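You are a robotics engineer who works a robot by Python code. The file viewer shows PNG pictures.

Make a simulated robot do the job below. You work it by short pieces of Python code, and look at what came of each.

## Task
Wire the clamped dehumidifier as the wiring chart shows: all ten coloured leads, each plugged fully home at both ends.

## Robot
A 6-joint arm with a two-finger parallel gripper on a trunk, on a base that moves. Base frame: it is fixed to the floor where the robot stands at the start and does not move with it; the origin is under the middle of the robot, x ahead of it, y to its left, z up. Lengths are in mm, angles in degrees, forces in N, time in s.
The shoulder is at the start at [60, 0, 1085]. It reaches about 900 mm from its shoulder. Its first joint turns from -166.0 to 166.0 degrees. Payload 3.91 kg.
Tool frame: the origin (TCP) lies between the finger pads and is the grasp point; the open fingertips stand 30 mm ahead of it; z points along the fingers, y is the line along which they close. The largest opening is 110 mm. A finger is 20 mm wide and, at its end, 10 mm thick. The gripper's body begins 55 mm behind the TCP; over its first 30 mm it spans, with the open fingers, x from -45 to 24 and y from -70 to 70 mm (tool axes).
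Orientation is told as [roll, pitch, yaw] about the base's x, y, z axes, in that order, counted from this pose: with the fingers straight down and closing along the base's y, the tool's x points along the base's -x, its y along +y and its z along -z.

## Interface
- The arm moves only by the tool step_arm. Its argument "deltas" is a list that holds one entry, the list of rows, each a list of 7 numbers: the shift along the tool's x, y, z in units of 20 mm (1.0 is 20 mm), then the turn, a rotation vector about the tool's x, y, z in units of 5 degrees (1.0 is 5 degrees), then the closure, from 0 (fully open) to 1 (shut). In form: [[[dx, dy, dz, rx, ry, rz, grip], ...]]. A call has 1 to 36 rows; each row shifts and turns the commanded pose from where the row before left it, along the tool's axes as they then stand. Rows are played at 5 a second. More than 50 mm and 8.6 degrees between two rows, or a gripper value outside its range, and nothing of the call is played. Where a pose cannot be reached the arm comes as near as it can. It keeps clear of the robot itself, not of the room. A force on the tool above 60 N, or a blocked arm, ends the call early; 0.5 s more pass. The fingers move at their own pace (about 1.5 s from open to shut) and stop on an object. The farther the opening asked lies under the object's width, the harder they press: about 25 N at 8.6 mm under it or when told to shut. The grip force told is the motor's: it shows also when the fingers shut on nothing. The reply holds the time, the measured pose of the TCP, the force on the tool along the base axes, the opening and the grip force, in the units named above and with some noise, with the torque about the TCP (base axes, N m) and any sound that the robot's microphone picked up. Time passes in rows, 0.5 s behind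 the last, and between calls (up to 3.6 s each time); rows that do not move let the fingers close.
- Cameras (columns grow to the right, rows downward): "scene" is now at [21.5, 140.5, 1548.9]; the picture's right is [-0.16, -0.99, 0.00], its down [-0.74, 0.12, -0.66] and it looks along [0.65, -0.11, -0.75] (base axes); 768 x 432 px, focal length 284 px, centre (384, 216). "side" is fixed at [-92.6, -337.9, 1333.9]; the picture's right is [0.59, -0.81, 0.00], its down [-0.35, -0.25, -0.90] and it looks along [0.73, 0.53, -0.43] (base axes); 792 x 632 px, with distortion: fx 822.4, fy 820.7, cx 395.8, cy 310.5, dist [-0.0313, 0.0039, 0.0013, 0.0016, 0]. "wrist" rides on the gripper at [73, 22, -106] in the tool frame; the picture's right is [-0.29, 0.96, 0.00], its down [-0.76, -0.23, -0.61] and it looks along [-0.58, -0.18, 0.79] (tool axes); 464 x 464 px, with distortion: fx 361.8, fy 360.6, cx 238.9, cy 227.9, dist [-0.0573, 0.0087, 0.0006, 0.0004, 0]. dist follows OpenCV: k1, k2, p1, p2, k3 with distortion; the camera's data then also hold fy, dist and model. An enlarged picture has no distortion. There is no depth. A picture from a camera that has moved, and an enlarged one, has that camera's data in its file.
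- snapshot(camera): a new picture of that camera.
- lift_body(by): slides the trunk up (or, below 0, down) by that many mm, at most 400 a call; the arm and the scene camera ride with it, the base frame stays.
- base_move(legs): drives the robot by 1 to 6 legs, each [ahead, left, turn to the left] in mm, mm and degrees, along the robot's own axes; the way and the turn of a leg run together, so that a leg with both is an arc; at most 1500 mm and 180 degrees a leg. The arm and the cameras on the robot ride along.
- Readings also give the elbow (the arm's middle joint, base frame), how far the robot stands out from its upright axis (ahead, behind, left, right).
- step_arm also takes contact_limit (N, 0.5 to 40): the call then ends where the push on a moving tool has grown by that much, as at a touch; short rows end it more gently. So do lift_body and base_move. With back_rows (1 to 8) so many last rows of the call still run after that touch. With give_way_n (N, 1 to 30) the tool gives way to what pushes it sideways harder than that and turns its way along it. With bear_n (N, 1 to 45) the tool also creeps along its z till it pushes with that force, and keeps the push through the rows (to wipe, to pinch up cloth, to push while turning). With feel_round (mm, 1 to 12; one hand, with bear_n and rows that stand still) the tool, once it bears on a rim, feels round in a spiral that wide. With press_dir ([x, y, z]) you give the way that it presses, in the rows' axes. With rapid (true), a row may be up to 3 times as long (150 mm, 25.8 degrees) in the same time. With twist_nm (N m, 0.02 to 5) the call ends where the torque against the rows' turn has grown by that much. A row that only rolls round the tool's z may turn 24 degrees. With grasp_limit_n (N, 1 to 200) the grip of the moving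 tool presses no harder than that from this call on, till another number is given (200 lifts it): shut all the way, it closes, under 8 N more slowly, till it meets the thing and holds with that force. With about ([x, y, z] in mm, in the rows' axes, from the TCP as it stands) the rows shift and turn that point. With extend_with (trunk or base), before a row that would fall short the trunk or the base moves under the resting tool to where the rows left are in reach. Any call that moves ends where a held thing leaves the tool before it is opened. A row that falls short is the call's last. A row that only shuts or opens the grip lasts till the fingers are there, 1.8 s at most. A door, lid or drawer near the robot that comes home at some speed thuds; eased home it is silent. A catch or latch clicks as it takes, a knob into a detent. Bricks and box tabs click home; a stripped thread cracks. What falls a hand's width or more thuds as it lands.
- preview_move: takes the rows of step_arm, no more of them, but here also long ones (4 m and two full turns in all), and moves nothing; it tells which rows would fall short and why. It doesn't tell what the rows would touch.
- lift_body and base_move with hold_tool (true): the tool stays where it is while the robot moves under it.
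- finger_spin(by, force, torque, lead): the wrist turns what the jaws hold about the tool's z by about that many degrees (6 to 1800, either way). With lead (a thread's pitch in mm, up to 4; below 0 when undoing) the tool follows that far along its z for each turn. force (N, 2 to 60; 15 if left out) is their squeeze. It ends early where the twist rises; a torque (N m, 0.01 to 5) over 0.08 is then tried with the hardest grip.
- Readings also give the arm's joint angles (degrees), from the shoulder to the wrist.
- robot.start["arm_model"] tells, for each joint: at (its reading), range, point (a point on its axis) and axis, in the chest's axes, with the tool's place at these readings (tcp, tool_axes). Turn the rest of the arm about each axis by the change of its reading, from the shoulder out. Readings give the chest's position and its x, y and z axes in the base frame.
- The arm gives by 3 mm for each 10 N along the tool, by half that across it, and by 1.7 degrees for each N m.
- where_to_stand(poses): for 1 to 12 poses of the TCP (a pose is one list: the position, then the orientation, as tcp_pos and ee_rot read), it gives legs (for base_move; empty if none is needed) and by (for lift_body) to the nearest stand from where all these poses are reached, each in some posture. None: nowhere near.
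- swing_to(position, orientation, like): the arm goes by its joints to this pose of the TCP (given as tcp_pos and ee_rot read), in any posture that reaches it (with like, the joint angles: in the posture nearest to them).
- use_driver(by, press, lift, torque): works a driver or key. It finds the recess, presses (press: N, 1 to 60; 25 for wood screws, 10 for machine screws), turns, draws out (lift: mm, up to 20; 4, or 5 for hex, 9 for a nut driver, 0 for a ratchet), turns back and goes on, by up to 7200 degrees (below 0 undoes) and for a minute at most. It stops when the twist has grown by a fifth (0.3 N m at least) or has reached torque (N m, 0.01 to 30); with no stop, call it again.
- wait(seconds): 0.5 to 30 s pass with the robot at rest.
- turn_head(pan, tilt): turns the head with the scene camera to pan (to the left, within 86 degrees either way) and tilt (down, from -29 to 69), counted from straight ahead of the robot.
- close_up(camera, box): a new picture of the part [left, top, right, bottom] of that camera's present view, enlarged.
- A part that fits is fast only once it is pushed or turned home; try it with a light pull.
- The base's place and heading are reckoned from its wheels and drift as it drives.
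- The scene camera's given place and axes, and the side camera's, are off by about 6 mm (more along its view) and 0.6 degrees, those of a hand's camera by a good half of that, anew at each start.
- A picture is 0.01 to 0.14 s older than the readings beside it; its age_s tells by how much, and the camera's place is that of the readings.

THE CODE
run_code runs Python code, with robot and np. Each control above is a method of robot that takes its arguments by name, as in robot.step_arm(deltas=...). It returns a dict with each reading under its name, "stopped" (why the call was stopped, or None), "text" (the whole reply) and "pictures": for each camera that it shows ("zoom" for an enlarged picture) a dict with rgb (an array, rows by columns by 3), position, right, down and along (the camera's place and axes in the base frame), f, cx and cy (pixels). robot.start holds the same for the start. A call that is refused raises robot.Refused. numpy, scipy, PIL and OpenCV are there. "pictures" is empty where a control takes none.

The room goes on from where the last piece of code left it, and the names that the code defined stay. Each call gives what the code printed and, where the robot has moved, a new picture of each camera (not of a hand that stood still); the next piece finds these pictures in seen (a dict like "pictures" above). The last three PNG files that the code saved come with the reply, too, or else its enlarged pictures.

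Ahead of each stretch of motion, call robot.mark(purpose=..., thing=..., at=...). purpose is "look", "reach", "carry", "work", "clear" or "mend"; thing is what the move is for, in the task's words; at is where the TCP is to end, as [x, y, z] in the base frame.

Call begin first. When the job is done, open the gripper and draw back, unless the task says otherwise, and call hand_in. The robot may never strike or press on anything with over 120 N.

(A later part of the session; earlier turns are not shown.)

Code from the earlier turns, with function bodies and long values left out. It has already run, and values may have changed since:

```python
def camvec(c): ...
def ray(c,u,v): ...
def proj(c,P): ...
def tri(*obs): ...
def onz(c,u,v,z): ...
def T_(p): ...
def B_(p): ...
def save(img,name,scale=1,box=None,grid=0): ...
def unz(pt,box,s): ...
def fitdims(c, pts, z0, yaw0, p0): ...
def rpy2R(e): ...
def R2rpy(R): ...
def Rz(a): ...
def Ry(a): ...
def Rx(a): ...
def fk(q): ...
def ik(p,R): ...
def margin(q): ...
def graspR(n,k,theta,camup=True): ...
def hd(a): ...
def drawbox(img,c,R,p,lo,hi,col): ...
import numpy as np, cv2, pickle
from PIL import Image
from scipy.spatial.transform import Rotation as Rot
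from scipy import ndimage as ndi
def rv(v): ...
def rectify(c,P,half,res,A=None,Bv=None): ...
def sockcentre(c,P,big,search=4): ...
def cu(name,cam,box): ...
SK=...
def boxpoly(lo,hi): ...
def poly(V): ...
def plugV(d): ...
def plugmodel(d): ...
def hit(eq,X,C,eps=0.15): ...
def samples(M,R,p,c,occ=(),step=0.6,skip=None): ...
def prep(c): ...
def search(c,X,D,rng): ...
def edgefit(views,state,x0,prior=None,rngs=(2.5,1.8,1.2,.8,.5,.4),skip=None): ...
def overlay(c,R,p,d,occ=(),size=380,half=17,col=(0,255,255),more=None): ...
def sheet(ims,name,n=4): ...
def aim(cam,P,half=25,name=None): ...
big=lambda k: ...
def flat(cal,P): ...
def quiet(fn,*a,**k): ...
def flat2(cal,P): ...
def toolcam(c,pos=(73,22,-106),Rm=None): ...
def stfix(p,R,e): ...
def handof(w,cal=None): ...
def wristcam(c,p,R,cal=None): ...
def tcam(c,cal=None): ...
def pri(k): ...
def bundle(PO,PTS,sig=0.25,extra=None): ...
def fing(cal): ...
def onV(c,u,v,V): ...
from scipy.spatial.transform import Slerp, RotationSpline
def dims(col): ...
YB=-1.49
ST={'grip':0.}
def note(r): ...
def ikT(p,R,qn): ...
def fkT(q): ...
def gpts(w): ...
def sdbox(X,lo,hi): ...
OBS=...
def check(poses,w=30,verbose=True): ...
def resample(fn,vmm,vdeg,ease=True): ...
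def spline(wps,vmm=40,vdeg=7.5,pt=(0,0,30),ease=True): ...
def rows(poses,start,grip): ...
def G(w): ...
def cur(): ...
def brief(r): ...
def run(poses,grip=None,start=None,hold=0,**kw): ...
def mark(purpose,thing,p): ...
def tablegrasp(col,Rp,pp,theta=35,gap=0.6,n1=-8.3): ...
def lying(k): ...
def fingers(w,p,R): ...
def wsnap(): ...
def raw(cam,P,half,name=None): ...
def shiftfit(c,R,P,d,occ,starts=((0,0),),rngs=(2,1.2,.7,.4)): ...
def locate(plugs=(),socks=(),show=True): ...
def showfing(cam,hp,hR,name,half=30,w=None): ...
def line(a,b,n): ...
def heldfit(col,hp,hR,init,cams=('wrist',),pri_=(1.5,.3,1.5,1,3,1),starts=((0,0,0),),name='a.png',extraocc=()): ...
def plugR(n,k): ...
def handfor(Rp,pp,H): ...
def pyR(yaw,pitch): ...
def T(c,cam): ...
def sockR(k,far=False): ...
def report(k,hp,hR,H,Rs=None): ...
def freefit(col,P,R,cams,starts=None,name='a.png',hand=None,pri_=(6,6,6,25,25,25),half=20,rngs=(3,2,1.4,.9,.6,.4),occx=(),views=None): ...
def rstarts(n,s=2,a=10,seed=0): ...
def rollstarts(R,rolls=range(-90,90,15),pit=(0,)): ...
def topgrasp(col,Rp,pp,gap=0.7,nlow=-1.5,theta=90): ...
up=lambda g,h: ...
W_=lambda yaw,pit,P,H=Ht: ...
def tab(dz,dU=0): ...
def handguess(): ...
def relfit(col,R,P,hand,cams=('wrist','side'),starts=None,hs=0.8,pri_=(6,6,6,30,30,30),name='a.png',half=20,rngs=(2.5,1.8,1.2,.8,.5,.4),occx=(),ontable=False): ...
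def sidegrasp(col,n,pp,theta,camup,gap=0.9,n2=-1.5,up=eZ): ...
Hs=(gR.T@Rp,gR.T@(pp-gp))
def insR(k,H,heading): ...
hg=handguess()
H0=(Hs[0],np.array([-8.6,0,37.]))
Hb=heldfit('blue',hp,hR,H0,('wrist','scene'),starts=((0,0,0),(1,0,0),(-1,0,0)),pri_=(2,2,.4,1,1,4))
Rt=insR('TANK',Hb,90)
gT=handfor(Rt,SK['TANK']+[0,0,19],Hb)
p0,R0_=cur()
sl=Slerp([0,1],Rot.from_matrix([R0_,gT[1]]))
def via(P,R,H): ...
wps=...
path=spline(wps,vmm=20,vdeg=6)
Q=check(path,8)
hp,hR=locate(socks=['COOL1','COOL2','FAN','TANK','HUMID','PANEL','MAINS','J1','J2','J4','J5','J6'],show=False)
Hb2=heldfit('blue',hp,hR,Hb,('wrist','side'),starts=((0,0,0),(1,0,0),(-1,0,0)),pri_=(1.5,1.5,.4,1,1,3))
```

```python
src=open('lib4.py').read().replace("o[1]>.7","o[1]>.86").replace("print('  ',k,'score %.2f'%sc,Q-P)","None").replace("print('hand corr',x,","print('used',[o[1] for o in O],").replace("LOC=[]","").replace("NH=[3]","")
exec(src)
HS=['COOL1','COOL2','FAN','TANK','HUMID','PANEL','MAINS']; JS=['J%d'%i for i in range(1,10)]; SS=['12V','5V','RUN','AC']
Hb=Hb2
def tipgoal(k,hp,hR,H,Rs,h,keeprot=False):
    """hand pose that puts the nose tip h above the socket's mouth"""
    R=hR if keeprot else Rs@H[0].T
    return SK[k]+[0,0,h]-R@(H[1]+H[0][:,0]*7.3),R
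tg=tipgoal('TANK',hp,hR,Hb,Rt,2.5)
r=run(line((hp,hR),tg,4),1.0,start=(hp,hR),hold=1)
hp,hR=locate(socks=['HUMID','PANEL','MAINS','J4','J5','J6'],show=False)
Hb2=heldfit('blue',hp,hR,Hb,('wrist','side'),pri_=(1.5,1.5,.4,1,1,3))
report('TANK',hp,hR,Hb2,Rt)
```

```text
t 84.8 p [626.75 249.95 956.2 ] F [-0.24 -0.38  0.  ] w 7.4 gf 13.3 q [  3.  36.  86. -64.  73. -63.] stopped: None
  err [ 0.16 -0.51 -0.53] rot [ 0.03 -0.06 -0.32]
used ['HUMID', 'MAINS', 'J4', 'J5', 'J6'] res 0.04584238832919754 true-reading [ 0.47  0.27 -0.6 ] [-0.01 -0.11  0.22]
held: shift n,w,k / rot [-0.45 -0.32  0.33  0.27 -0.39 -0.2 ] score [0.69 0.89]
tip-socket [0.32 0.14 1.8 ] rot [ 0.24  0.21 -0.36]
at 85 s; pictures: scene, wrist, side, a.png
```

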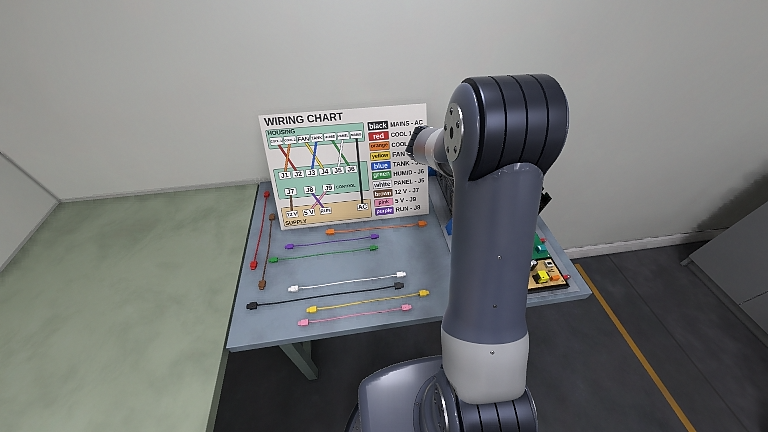

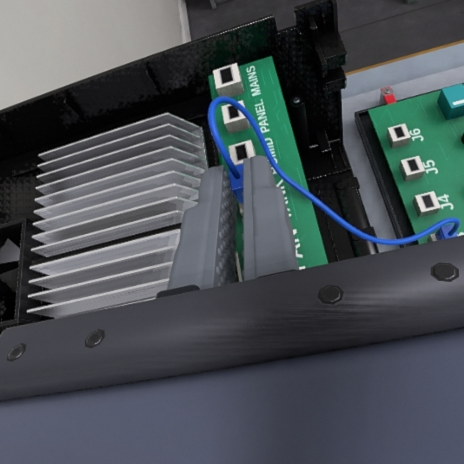

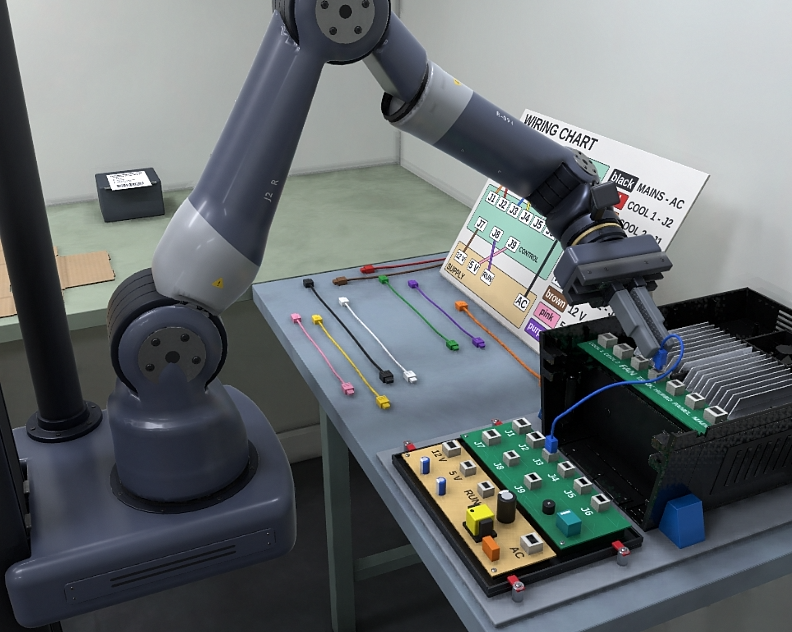

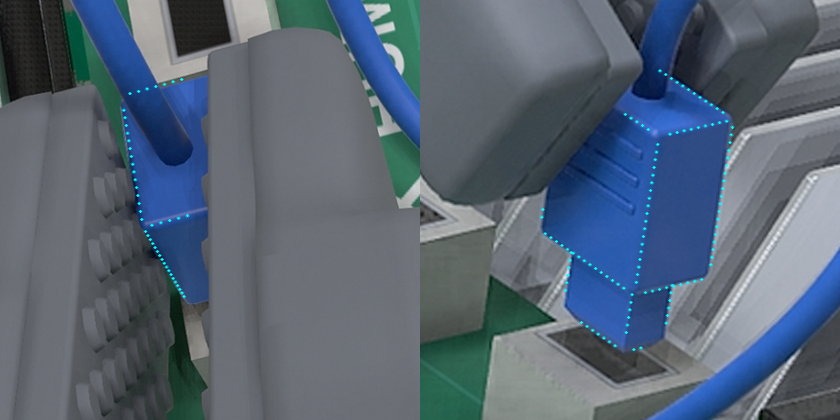

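```python
def press(k,col,e,limit=10,extra=2.2):
    mark('work','%s plug into %s'%(col,k),ST['p']-[0,0,e[2]+7.6])
    p0,R0_=cur(); d=np.array([-e[0],-e[1],0])*0.8; tot=e[2]+7.6+extra
    a=(p0+d+[0,0,-min(1.,e[2]*.5)],R0_); b=(p0+d+[0,0,-tot],R0_)
    return run(line((p0,R0_),a,1)+line(a,b,int(np.ceil((tot-1)/0.85))),1.0,contact_limit=limit)
r=press('TANK','blue',np.array([.32,.14,1.8]))
Image.fromarray(raw('side',SK['TANK']+[0,0,5],20)['rgb']).save('b.png')
```

```text
t 87.9 p [625.7  250.14 947.7 ] F [-0.2  -1.04  5.3 ] w 7.4 gf 13.5 q [  3.  37.  86. -64.  72. -61.] stopped: None heard: snap
  err [-0.79  0.31  3.1 ] rot [-0.51 -0.19  0.14]
at 88 s; pictures: scene, wrist, side, b.png
```

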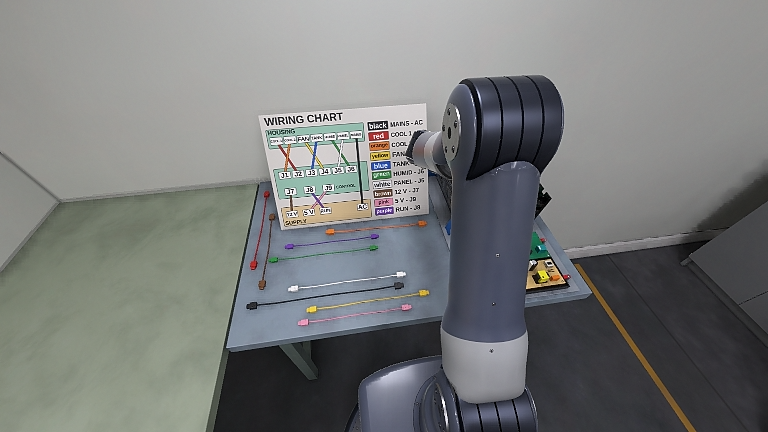

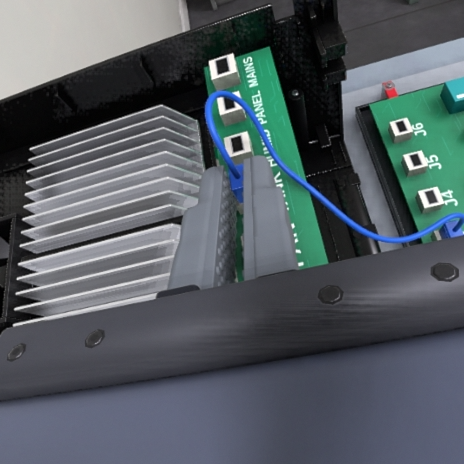

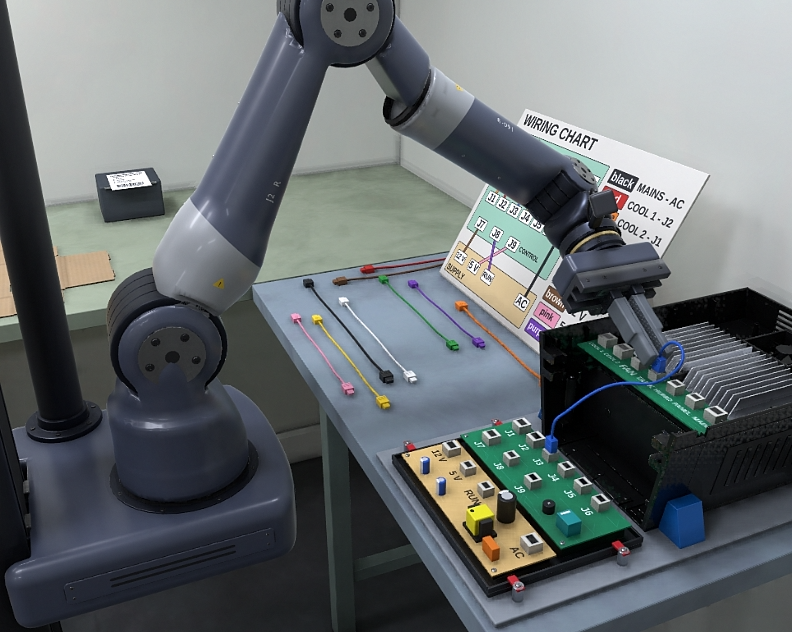

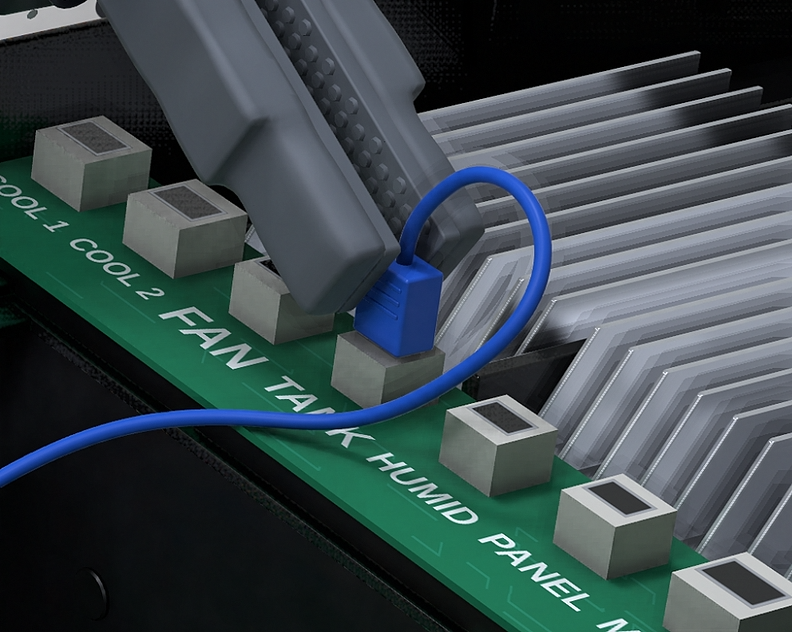

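```python
def pull(col,k):
    p0,R0_=cur(); F0=T_(ST['r']['ft_force'])[2]; mark('work','light pull on the %s plug in %s'%(col,k),p0)
    d=max(F0,0)*0.33+2.2
    r=run(line((p0,R0_),(p0+[0,0,d],R0_),int(np.ceil(d/.5))),1.0,contact_limit=float(max(F0,0)+3.0)); print('pull: moved',ST['p']-p0); return r
r=pull('blue','TANK')
gp,gR=tablegrasp('green',*lying('greenA'))
pre=(gp+np.array([0,0,14.])-gR[:,2]*4,gR)
p0,R0_=cur()
path=spline([cur(),(p0-R0_[:,2]*22+[0,0,8],R0_),(np.array([600,400,1000.]),R0_),(pre[0]+[3,-25,70],gR),pre],vmm=34); Q=check(path,20)
Image.fromarray(raw('side',SK['TANK']+[0,0,5],20)['rgb']).save('b.png')
```

```text
t 89.7 p [625.68 249.78 948.  ] F [ 1.44  1.89 -4.6 ] w 7.4 gf 12.7 q [  3.  37.  86. -64.  72. -62.] stopped: None
  err [-0.02 -0.36 -3.65] rot [0.6  0.13 0.04]
pull: moved [-0.02 -0.36  0.3 ]
15 rows; q end [-37.  51.  81. -40.  89. -36.] margin 20 max dq [4. 4. 1. 2. 4. 3.] J6 [74. 95.] {'table': (16.9, 'tip', 14), 'housing': (6.5, 'tip', 0), 'wallL': (20.7, 'conn', 0)}
at 90 s; pictures: scene, wrist, side, b.png
```

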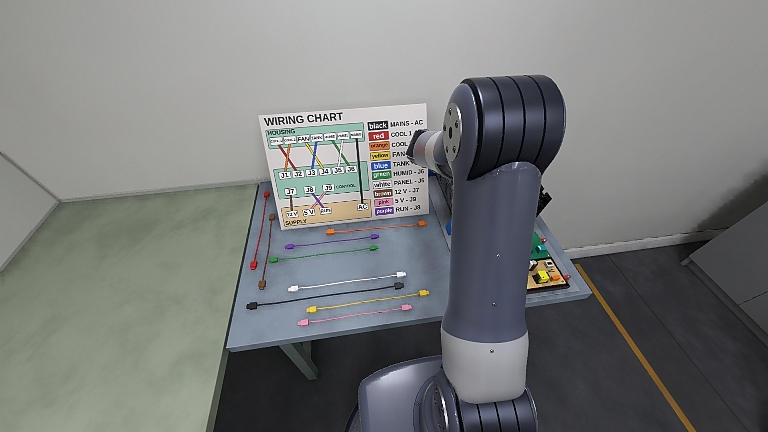

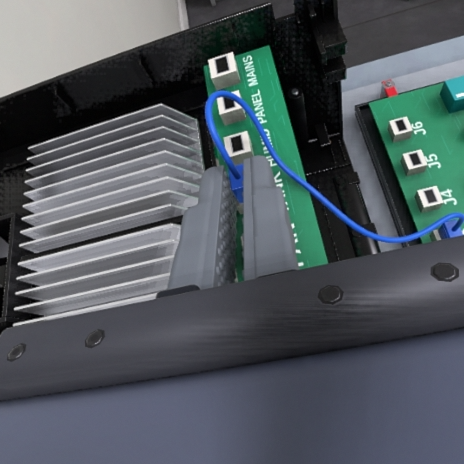

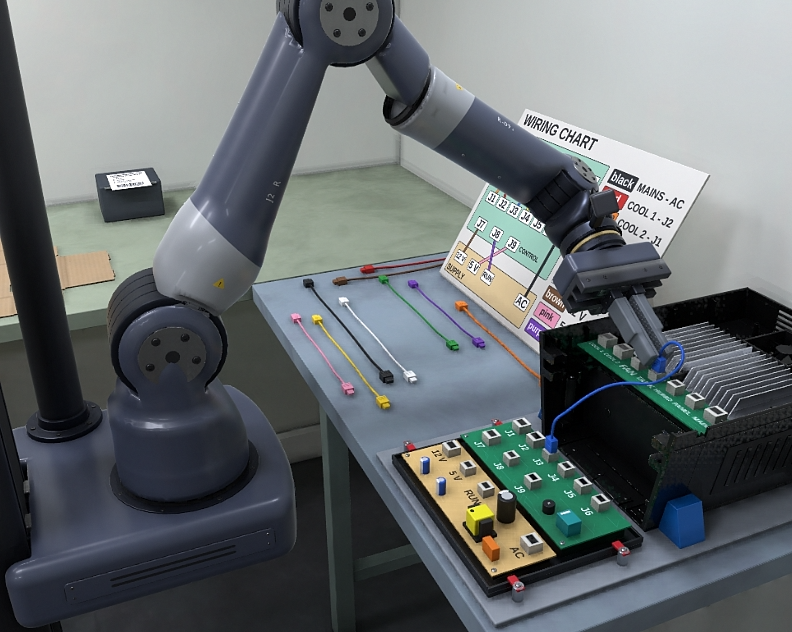

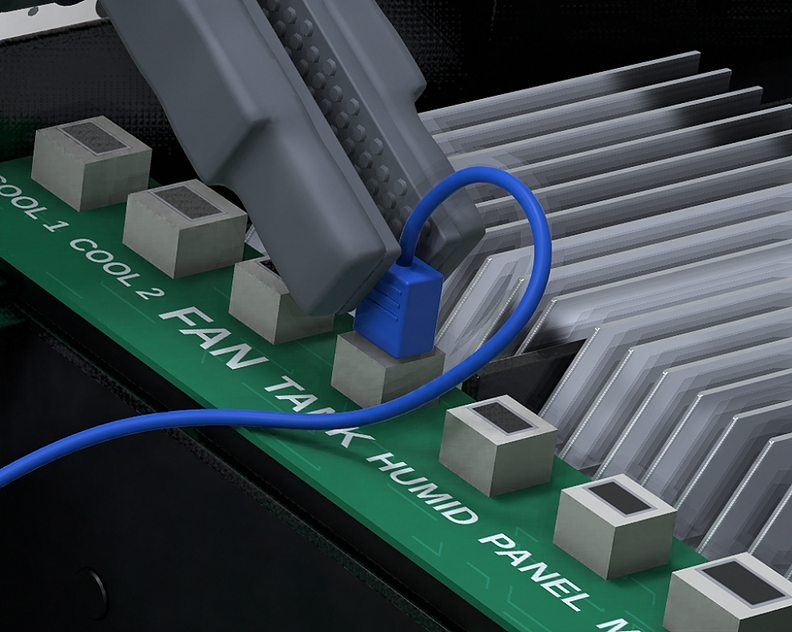

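```python
def cmask(rgb,col):
    h=cv2.cvtColor(rgb,cv2.COLOR_RGB2HSV).astype(int); H,S,V=h[...,0],h[...,1],h[...,2]
    rg={'blue':(103,118,130),'green':(55,72,110),'yellow':(21,33,120),'orange':(8,18,150),'purple':(126,145,100),'pink':(158,175,60)}
    if col=='red': return ((H<6)|(H>174))&(S>140)&(V>40)
    if col=='brown': return (H>6)&(H<18)&(S>70)&(S<165)&(V<150)&(V>30)
    if col=='white': return (S<30)&(V>165)
    if col=='black': return V<60
    a,b,s=rg[col]; return (H>=a)&(H<=b)&(S>s)&(V>35)
def trace(c1,pts,c2,col,box=((340,100,700),(760,520,1060))):
    dt=ndi.distance_transform_edt(~cmask(c2['rgb'],col))-ndi.distance_transform_edt(cmask(c2['rgb'],col))
    for u,v in pts:
        p,d=ray(c1,u,v); t=np.arange(300,1400,.4); X=p+t[:,None]*d; ok=((X>box[0])&(X<box[1])).all(1); X=X[ok]; uv=proj(c2,X)
        g=ndi.map_coordinates(dt,[uv[:,1],uv[:,0]],order=1,cval=50); lab,n=ndi.label(g<0.5)
        print((u,v),[np.round(X[lab==i+1].mean(0)).astype(int).tolist() for i in range(n)])
hp,hR=locate(socks=['HUMID','MAINS','J4','J5','J6'],show=False)
cs=tcam(raw('side',SK['TANK']+[0,0,5],20)); cw=wristcam(cu('','wrist',[180,30,464,314]),hp,hR)
trace(cs,[(415,220),(445,185),(480,175),(520,187),(540,230),(538,280),(500,340),(440,385),(370,415),(280,420),(150,422),(10,470)],cw,'blue')
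```

```text
used ['HUMID', 'MAINS', 'J4', 'J5', 'J6'] res 0.028655643782628616 true-reading [ 1.1   0.28 -0.75] [ 0.05 -0.09  0.17]
(415, 220) [[612, 208, 953], [627, 223, 942]]
(445, 185) [[615, 206, 960], [627, 218, 951]]
(480, 175) [[619, 203, 962], [629, 212, 956]]
(520, 187) [[627, 202, 959]]
(540, 230) [[628, 197, 953]]
(538, 280) [[622, 189, 949], [632, 199, 942]]
(500, 340) [[615, 189, 939], [631, 204, 928]]
(440, 385) [[611, 197, 928], [629, 214, 915]]
(370, 415) [[608, 208, 917]]
(280, 420) [[600, 220, 912]]
(150, 422) [[588, 238, 905]]
(10, 470) [[571, 253, 892]]
at 90 s; pictures: 485_zoom.png, 487_zoom.png, 488_zoom.png
```

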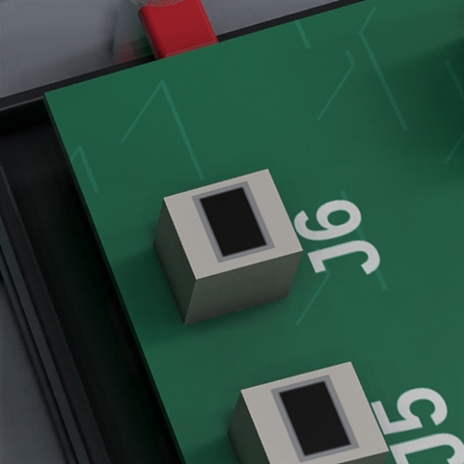

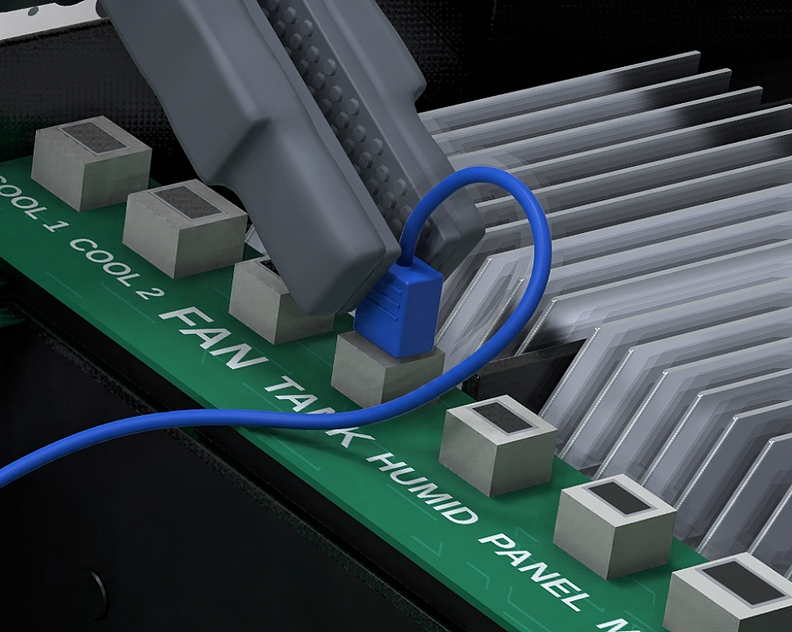

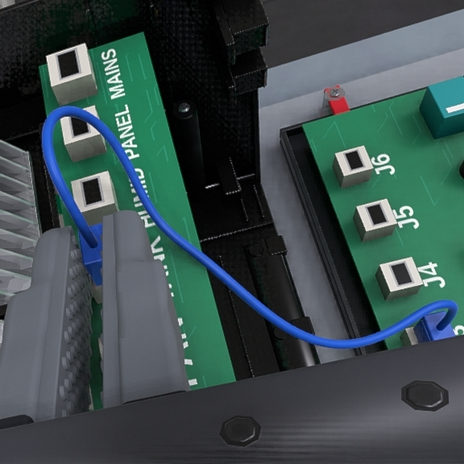

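```python
def leave(col,k,path,wopen,wnext,nclear,thing,at):
    p0,R0_=cur(); mark('clear','%s plug in %s'%(col,k),path[nclear-1][0])
    r=run([(p0,R0_)]*2+path[:nclear],G(wopen),start=(p0,R0_),grasp_limit_n=200)
    if r['stopped']: return r
    mark('reach',thing,at)
    return run(path[nclear:],G(wnext),start=path[nclear-1],hold=1)
r=leave('blue','TANK',path,12.5,19,3,'green lead, first plug',gp)
hp,hR=locate(['greenA','purpleA','whiteA','blackA','yellowA','orangeA'],['J1','J7','12V'])
print(gp-hp)
```

```text
t 92.4 p [623.   303.03 982.6 ] F [0.29 0.29 0.  ] w 12.2 gf 0.0 q [ -3.  34.  85. -60.  80. -63.] stopped: None
  err [ 0.55 -1.03  0.44] rot [-0.07  0.09 -0.35]
t 95.8 p [571.34 580.35 842.4 ] F [-0.41  0.11 -0.6 ] w 19.1 gf 0.1 q [-37.  51.  81. -40.  89. -36.] stopped: None
  err [ 1.63 -0.57  1.21] rot [ 0.    0.11 -0.4 ]
used ['greenA', 'purpleA', 'whiteA', 'orangeA'] res 0.043043769710488726 true-reading [ 0.61  0.59 -0.02] [0.01 0.05 0.2 ]
[ -2.33  -3.29 -17.48]
at 96 s; pictures: scene, wrist, side, a.png
```

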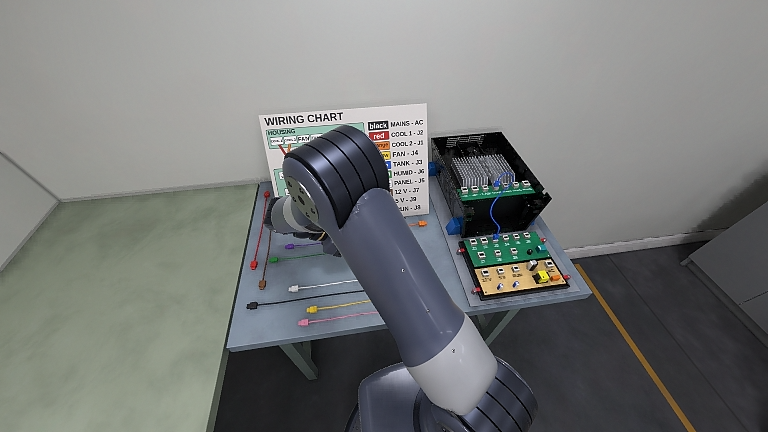

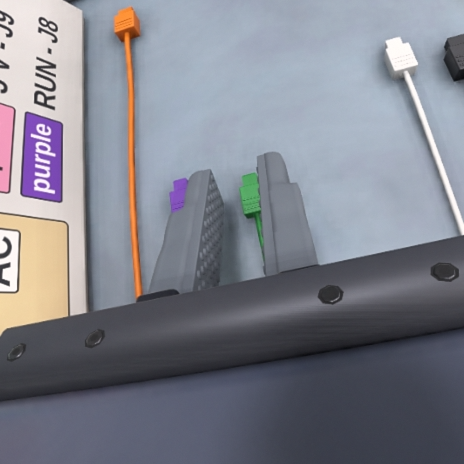

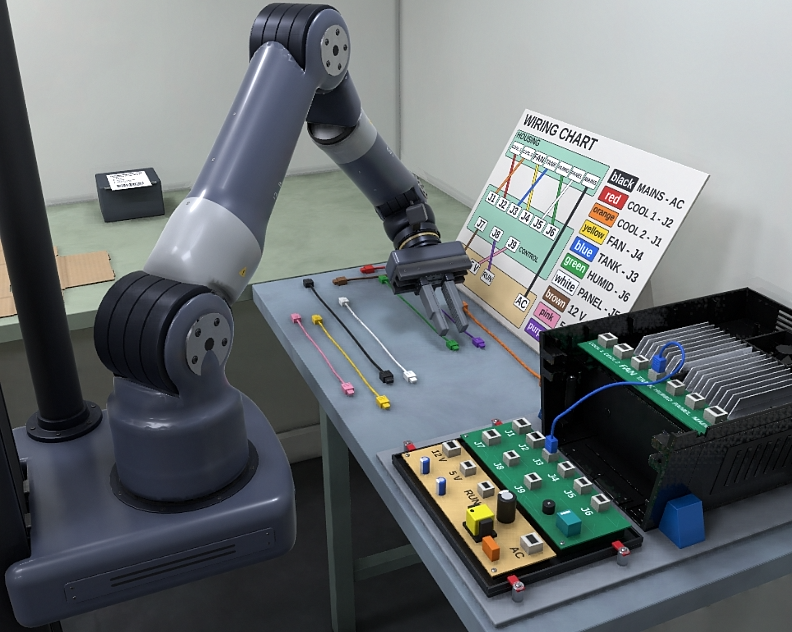

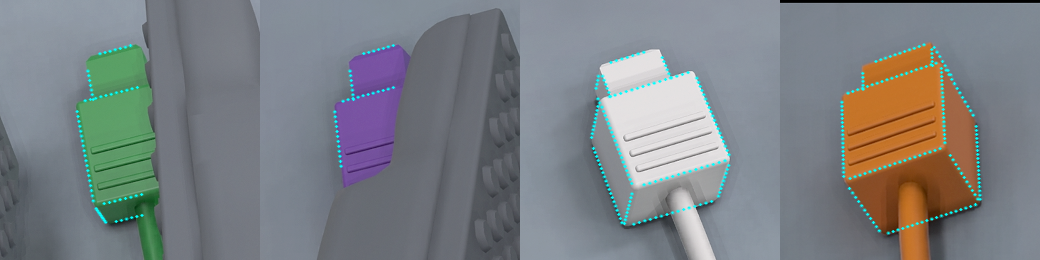

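```python
def descend(hand,g,marks,socks=(),tol=0.9):
    gp,gR=g
    a=(gp+[0,0,9.],gR); b=(gp+[0,0,2.],gR); c=(gp+[0,0,-0.3],gR)
    r=run(line(hand,a,2)+line(a,b,2)+line(b,c,4),start=hand,contact_limit=2.5)
    hp,hR=locate(marks,socks,show=False); e=hp-gp; print('off',e,'in tool',gR.T@e)
    return hp,hR,e
hp,hR,e=descend((hp,hR),(gp,gR),['greenA','whiteA','orangeA'])
def shut(col,Rp,pp,marks,cams=('wrist','side'),socks=()):
    r=run([cur()],1.0,hold=3)
    hp,hR=locate(marks,socks,show=False)
    H0=(hR.T@Rp,hR.T@(pp-hp)); H0[1][1]=0; print('expected',H0[1])
    H=heldfit(col,hp,hR,H0,cams,pri_=(1.,.3,.5,1,2,1)); print(H[1],'theta',np.degrees(np.arccos(H[0][2,0]))); return H
if e[2]<0.9 and np.abs(e[:2]).max()<1.8:
    HELD=shut('green',*lying('greenA'),['whiteA','orangeA'])
```

```text
t 98.1 p [568.3  577.05 825.1 ] F [-0.97  0.47  1.9 ] w 19.0 gf 0.0 q [-36.  52.  82. -40.  88. -35.] stopped: stopped in row 8: the force on the tool changed by as much as was asked; the commanded pose now lies on the row's line, as far along as the tool got
  err [-1.32 -0.61  0.5 ] rot [ 0.01  0.17 -0.48]
used ['greenA', 'whiteA'] res 0.013369947929657877 true-reading [ 1.24  0.06 -0.42] [ 0.02 -0.05  0.24]
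off [-0.08 -0.55 -0.21] in tool [0.14 0.06 0.57]
t 99.4 p [568.06 577.25 825.1 ] F [-0.05  0.09  0.2 ] w 11.1 gf 24.4 q [-37.  52.  82. -40.  88. -35.] stopped: None
  err [-0.24  0.21  0.  ] rot [-0.1  0.   0.1]
used ['whiteA'] res 0.006422583360437895 true-reading [ 0.84 -0.62 -1.14] [ 0.03 -0.    0.14]
expected [-2.57  0.   33.62]
held: shift n,w,k / rot [ 0.12 -0.12  0.42  0.27  0.76  0.37] score [0.7  0.87]
[-2.16  0.12 33.48] theta 34.177829451028344
at 99 s; pictures: scene, wrist, side, a.png
```

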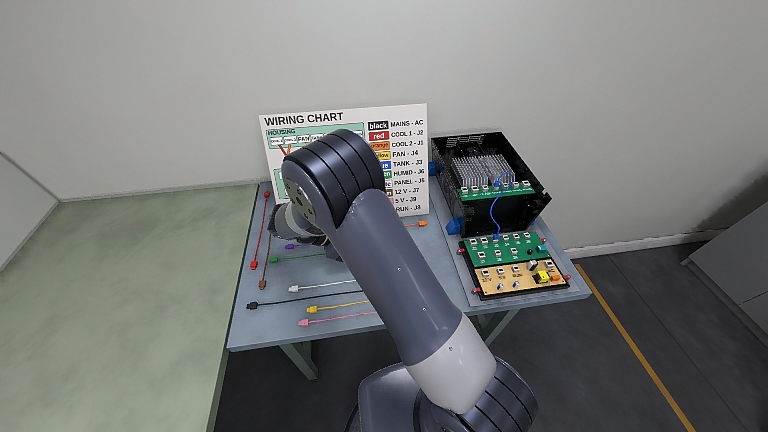

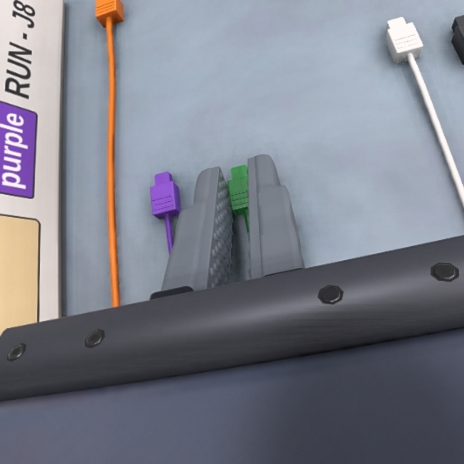

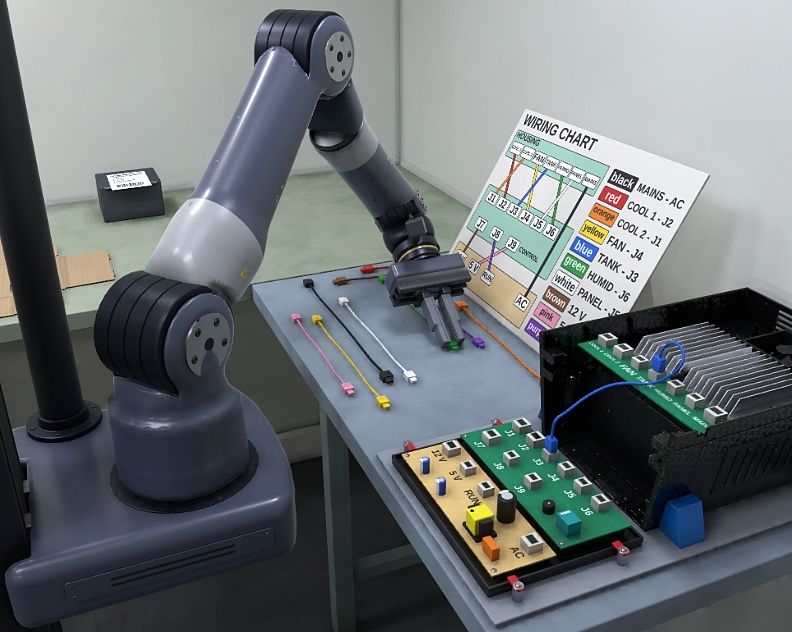

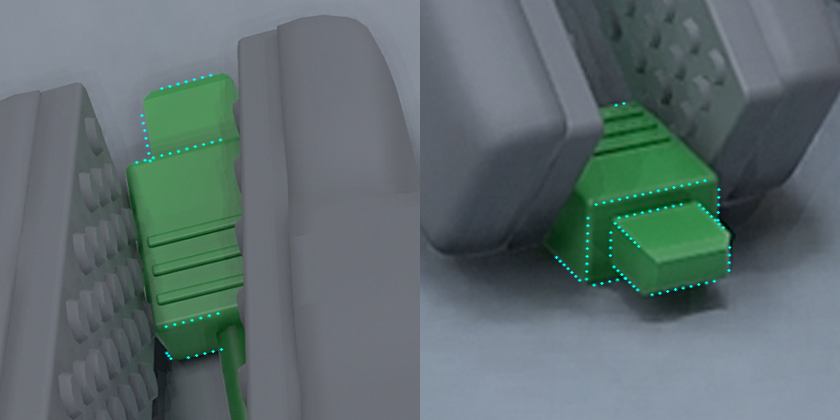

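```python
OBS['housing']=lambda X:np.minimum(sdbox(X,(594,118,799),(870,336,909)),sdbox(X,(648,118,799),(870,336,919)))
W_=lambda yaw,pit,P,H=None:handfor(pyR(yaw,pit),np.array(P,float),H or HELD)
p0,R0_=cur()
wps=[cur(),(p0+[0,0,35],R0_),W_(268,30,[575,545,930]),W_(268,55,[598,470,1015]),W_(268,62,[616,375,1025]),W_(255,70,[622,292,1012]),W_(212,85,[658,222,980]),W_(YB+180,90,[666,180,944])]
path=spline(wps,vmm=20,vdeg=5); Q=check(path,12); print(np.round(Q[::5]))
mark('carry','green lead to HUMID',handfor(sockR('HUMID'),SK['HUMID'],HELD)[0])
n1=int(np.argmin([abs((p+R@HELD[1])[1]-300) for p,R in path]))+1; print(n1)
r=run(path[:n1],1.0)
```

```text
43 rows; q end [ 37.  29.  82.  30.  45. -54.] margin 23 max dq [4. 4. 2. 4. 4. 4.] J6 [45. 92.] {'table': (7.4, 'tip', 0), 'housing': (20.9, 'tip', 42)}
[[ -37.   52.   82.  -40.   88.  -35.]
 [ -33.   37.   83.  -34.   88.  -46.]
 [ -21.   24.   82.  -17.   82.  -64.]
 [  -3.   19.   75.   -1.   86.  -86.]
 [  12.   24.   68.    5.   91. -102.]
 [  27.   30.   62.   14.   92. -103.]
 [  35.   33.   63.   24.   85.  -90.]
 [  38.   31.   71.   30.   69.  -76.]
 [  38.   29.   80.   30.   49.  -58.]]
25
t 105.3 p [ 619.56  299.02 1047.5 ] F [-0.31 -0.07  0.8 ] w 11.1 gf 24.9 q [  24.   28.   64.   12.   92. -104.] stopped: None
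  err [ 0.45  1.33 -0.51] rot [-0.13 -0.25  0.29]
at 106 s; pictures: scene, wrist, side
```

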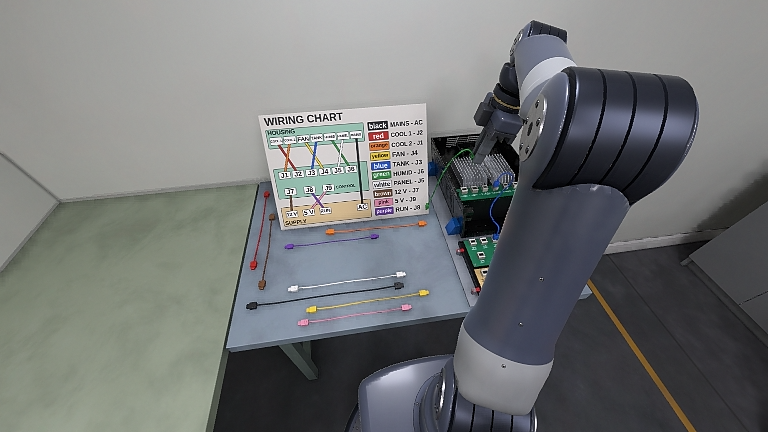

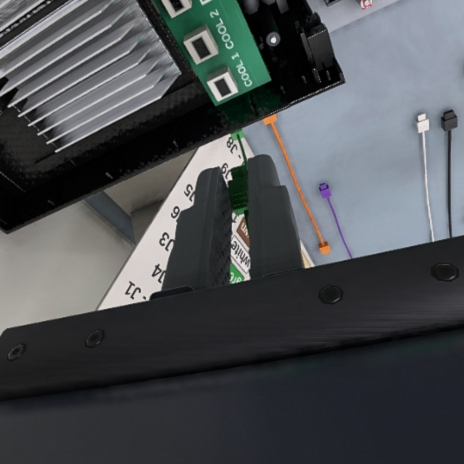

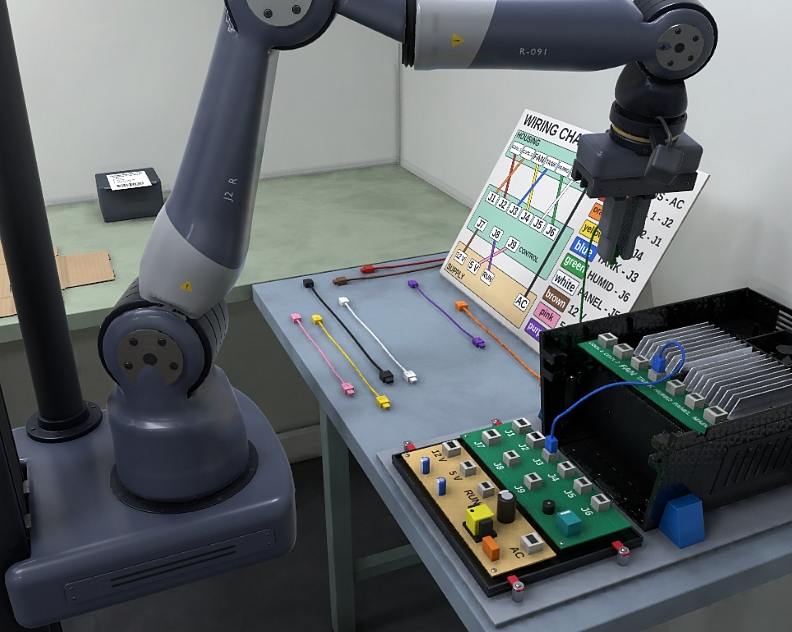

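```python
r=run(path[n1:],1.0,start=path[n1-1],hold=2)
Image.fromarray(cu('t3','side',[540,270,760,446])['rgb']).save('b.png')
Image.fromarray(cu('t2','scene',[405,135,525,235])['rgb']).save('c.png')
```

```text
t 113.3 p [646.38 181.39 970.6 ] F [-1.82 -0.85  0.  ] w 11.1 gf 24.8 q [ 37.  29.  82.  30.  45. -54.] stopped: None
  err [0.97 1.42 0.11] rot [-0.21 -0.13  0.43]
at 113 s; pictures: scene, wrist, side, b.png, c.png
```

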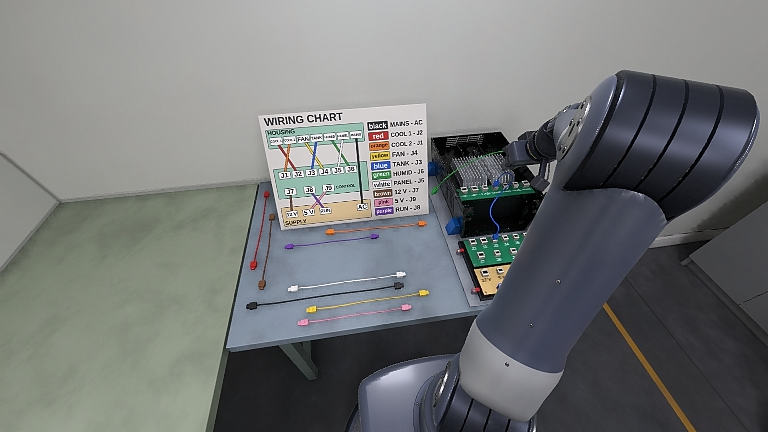

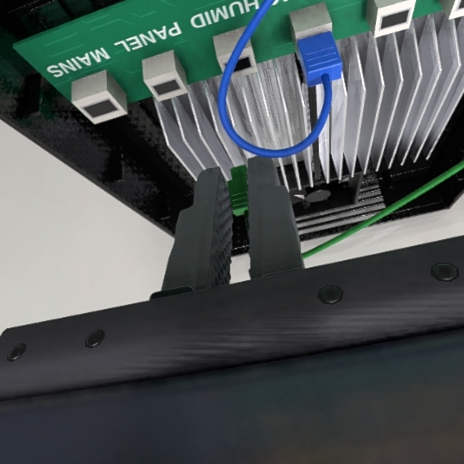

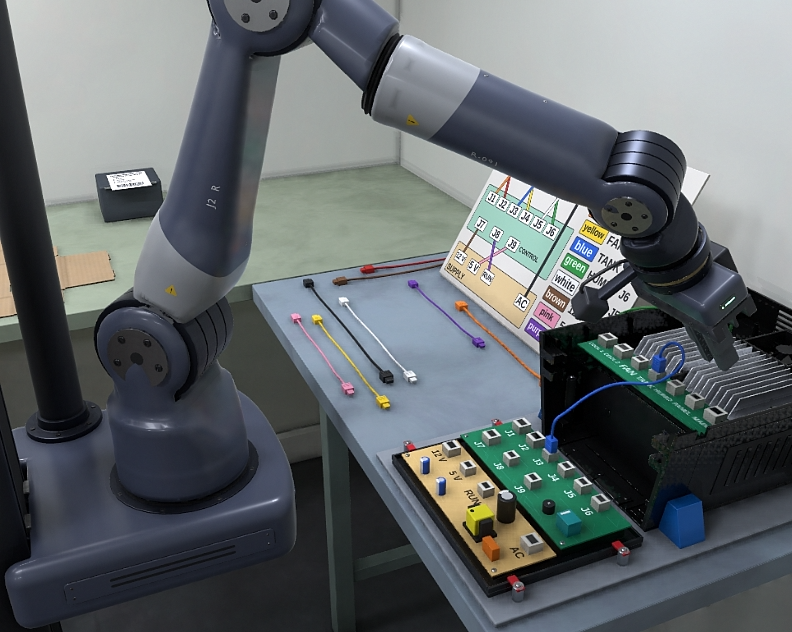

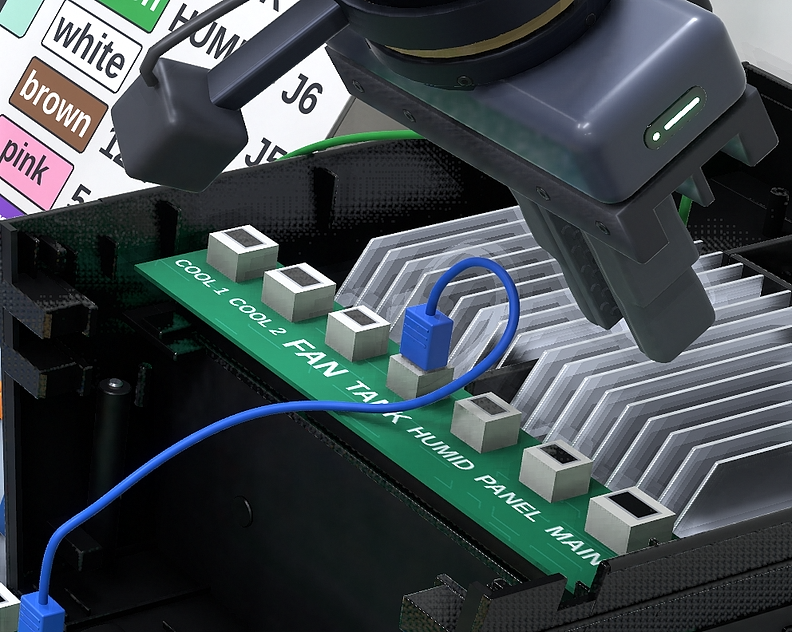

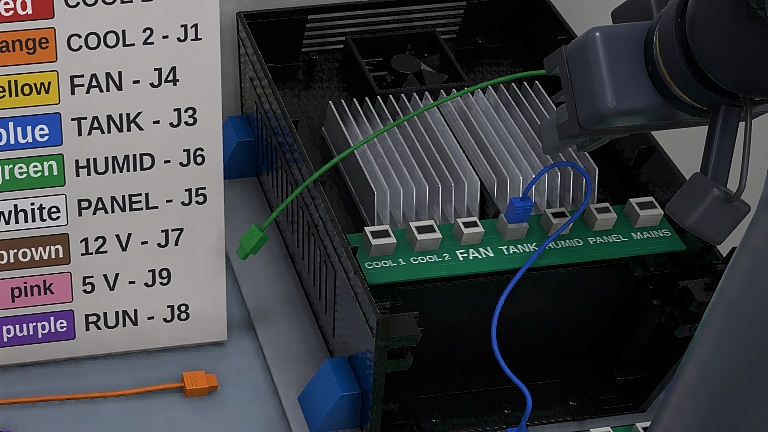

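```python
hp,hR=locate(socks=HS,show=False)
H2=heldfit('green',hp,hR,HELD,('wrist',),pri_=(.7,.3,.5,.5,1.,.5)); print(H2[1]); HELD=H2
yw=YB+180
wps=[(hp,hR),W_(yw,90,[650,172,934]),W_(yw,90,[629,171,931.5]),W_(yw,90,[624.5,183,930.5]),tipgoal('HUMID',hp,hR,HELD,sockR('HUMID'),3.2)]
path=spline(wps,vmm=5,vdeg=3); check(path,12)
r=run(path,1.0,start=(hp,hR),contact_limit=4)
hp,hR=locate(socks=HS,show=False)
H2=heldfit('green',hp,hR,HELD,('wrist',),pri_=(.7,.3,.5,.5,1.,.5)); e=report('HUMID',hp,hR,H2)
Image.fromarray(cu('t3','side',[600,300,760,428])['rgb']).save('b.png')
```

```text
used ['FAN', 'PANEL', 'MAINS'] res 0.004755587459305442 true-reading [ 0.65 -0.06 -0.94] [-0.2   0.02 -0.19]
held: shift n,w,k / rot [ 0.01 -0.23  0.03 -0.02  0.46 -0.01] score [0.99]
[-2.13  0.35 33.48]
16 rows; q end [ 39.  24.  92.  32.  42. -59.] margin 60 max dq [1. 1. 1. 0. 0. 1.] J6 [42. 44.] {'housing': (13.7, 'tip', 3)}
t 116.8 p [605.83 194.94 957.3 ] F [-0.96  0.25 -0.3 ] w 11.1 gf 25.0 q [ 39.  24.  91.  32.  42. -59.] stopped: None
  err [ 1.5  -0.19  0.99] rot [ 0.3  -0.1  -0.11]
used ['COOL2', 'FAN', 'PANEL', 'MAINS'] res 0.029047111581662125 true-reading [-0.79 -0.67 -0.74] [-0.07  0.01  0.04]
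held: shift n,w,k / rot [ 0.12  0.04 -0.16 -0.04 -0.02  0.21] score [0.94]
tip-socket [ 0.92 -0.81  3.36] rot [ 0.03 -0.06 -0.03]
at 117 s; pictures: scene, wrist, side, a.png, b.png
```

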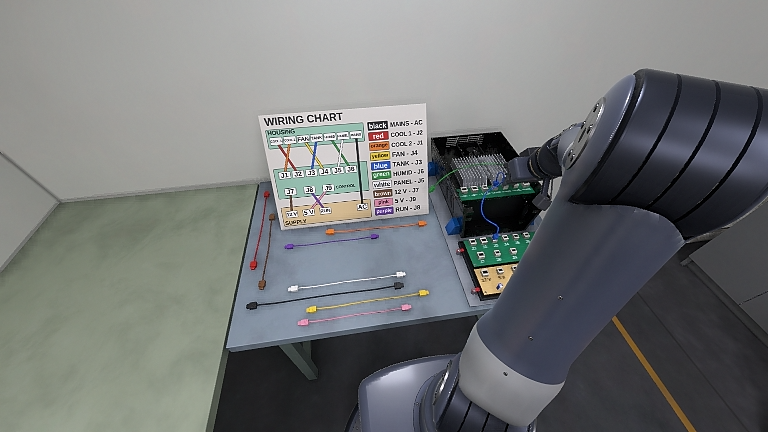

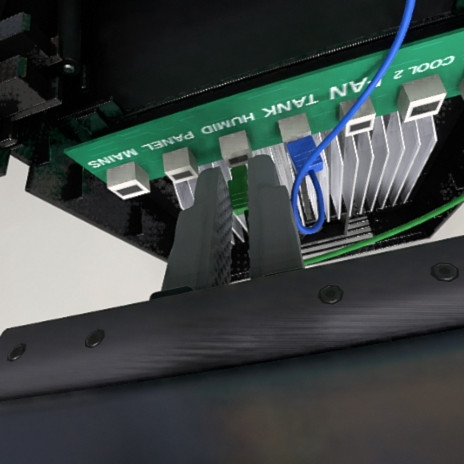

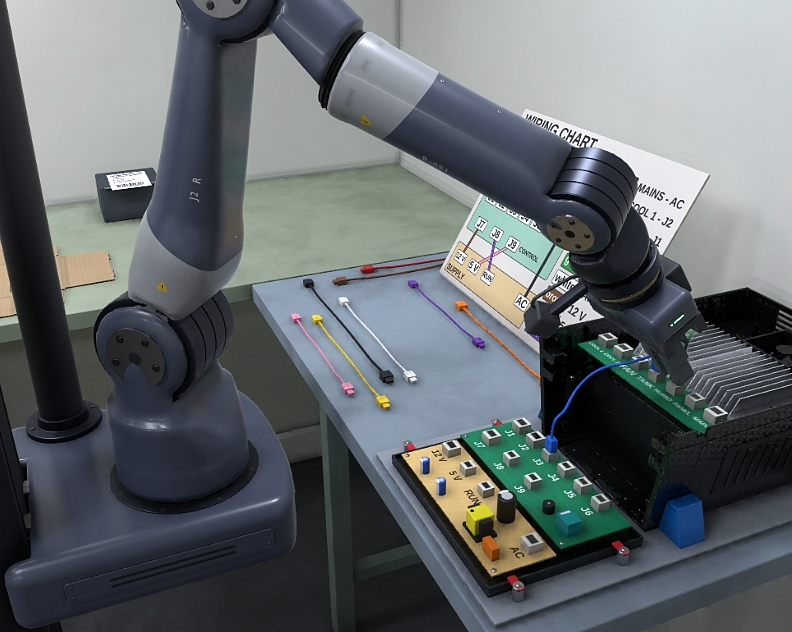

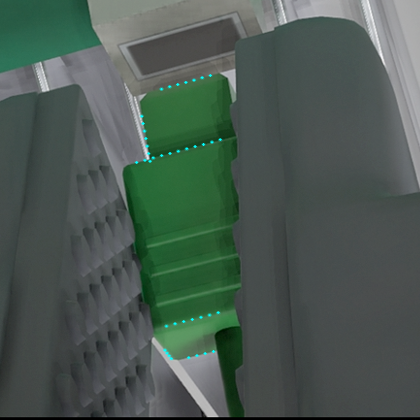

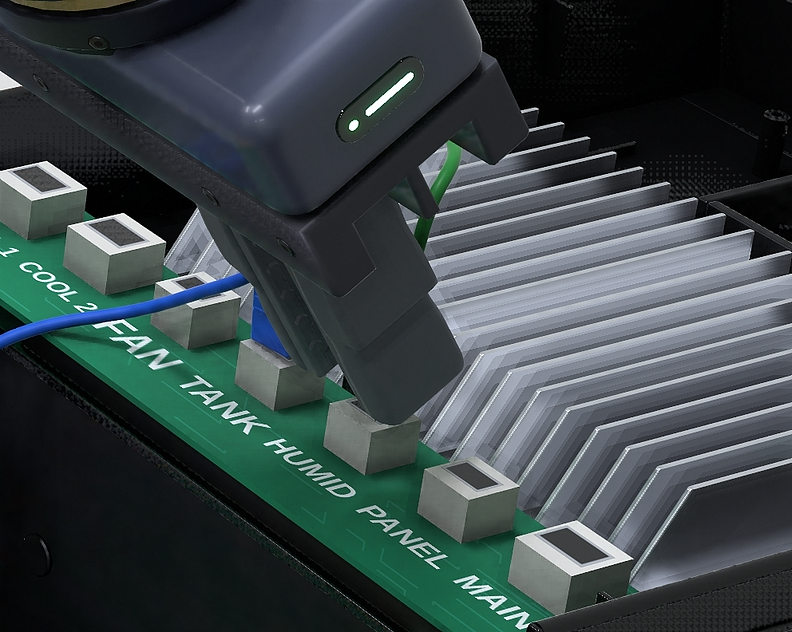

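```python
HELD=(H2[0],H2[1]+0.7*np.array([-.47,-.14,.87]))
e=report('HUMID',hp,hR,HELD)
r=press('HUMID','green',e)
hp,hR=locate(socks=HS,show=False); report('HUMID',hp,hR,HELD)
Image.fromarray(raw('wrist',SK['HUMID'],20)['rgb']).save('a.png')
```

```text
tip-socket [ 1.53 -0.92  3.03] rot [ 0.03 -0.06 -0.03]
t 120.6 p [603.47 194.82 947.8 ] F [ 0.5  -0.05  6.  ] w 11.1 gf 25.0 q [ 39.  25.  93.  34.  41. -61.] stopped: None heard: snap
  err [-1.14 -0.86  3.33] rot [ 0.07 -0.4   0.06]
used ['COOL2', 'MAINS'] res 0.03595792135909065 true-reading [-0.33  0.23 -1.5 ] [-0.2   0.12 -0.15]
tip-socket [-0.21 -0.23 -7.11] rot [-0.03 -0.35 -0.16]
at 121 s; pictures: scene, wrist, side, a.png
```

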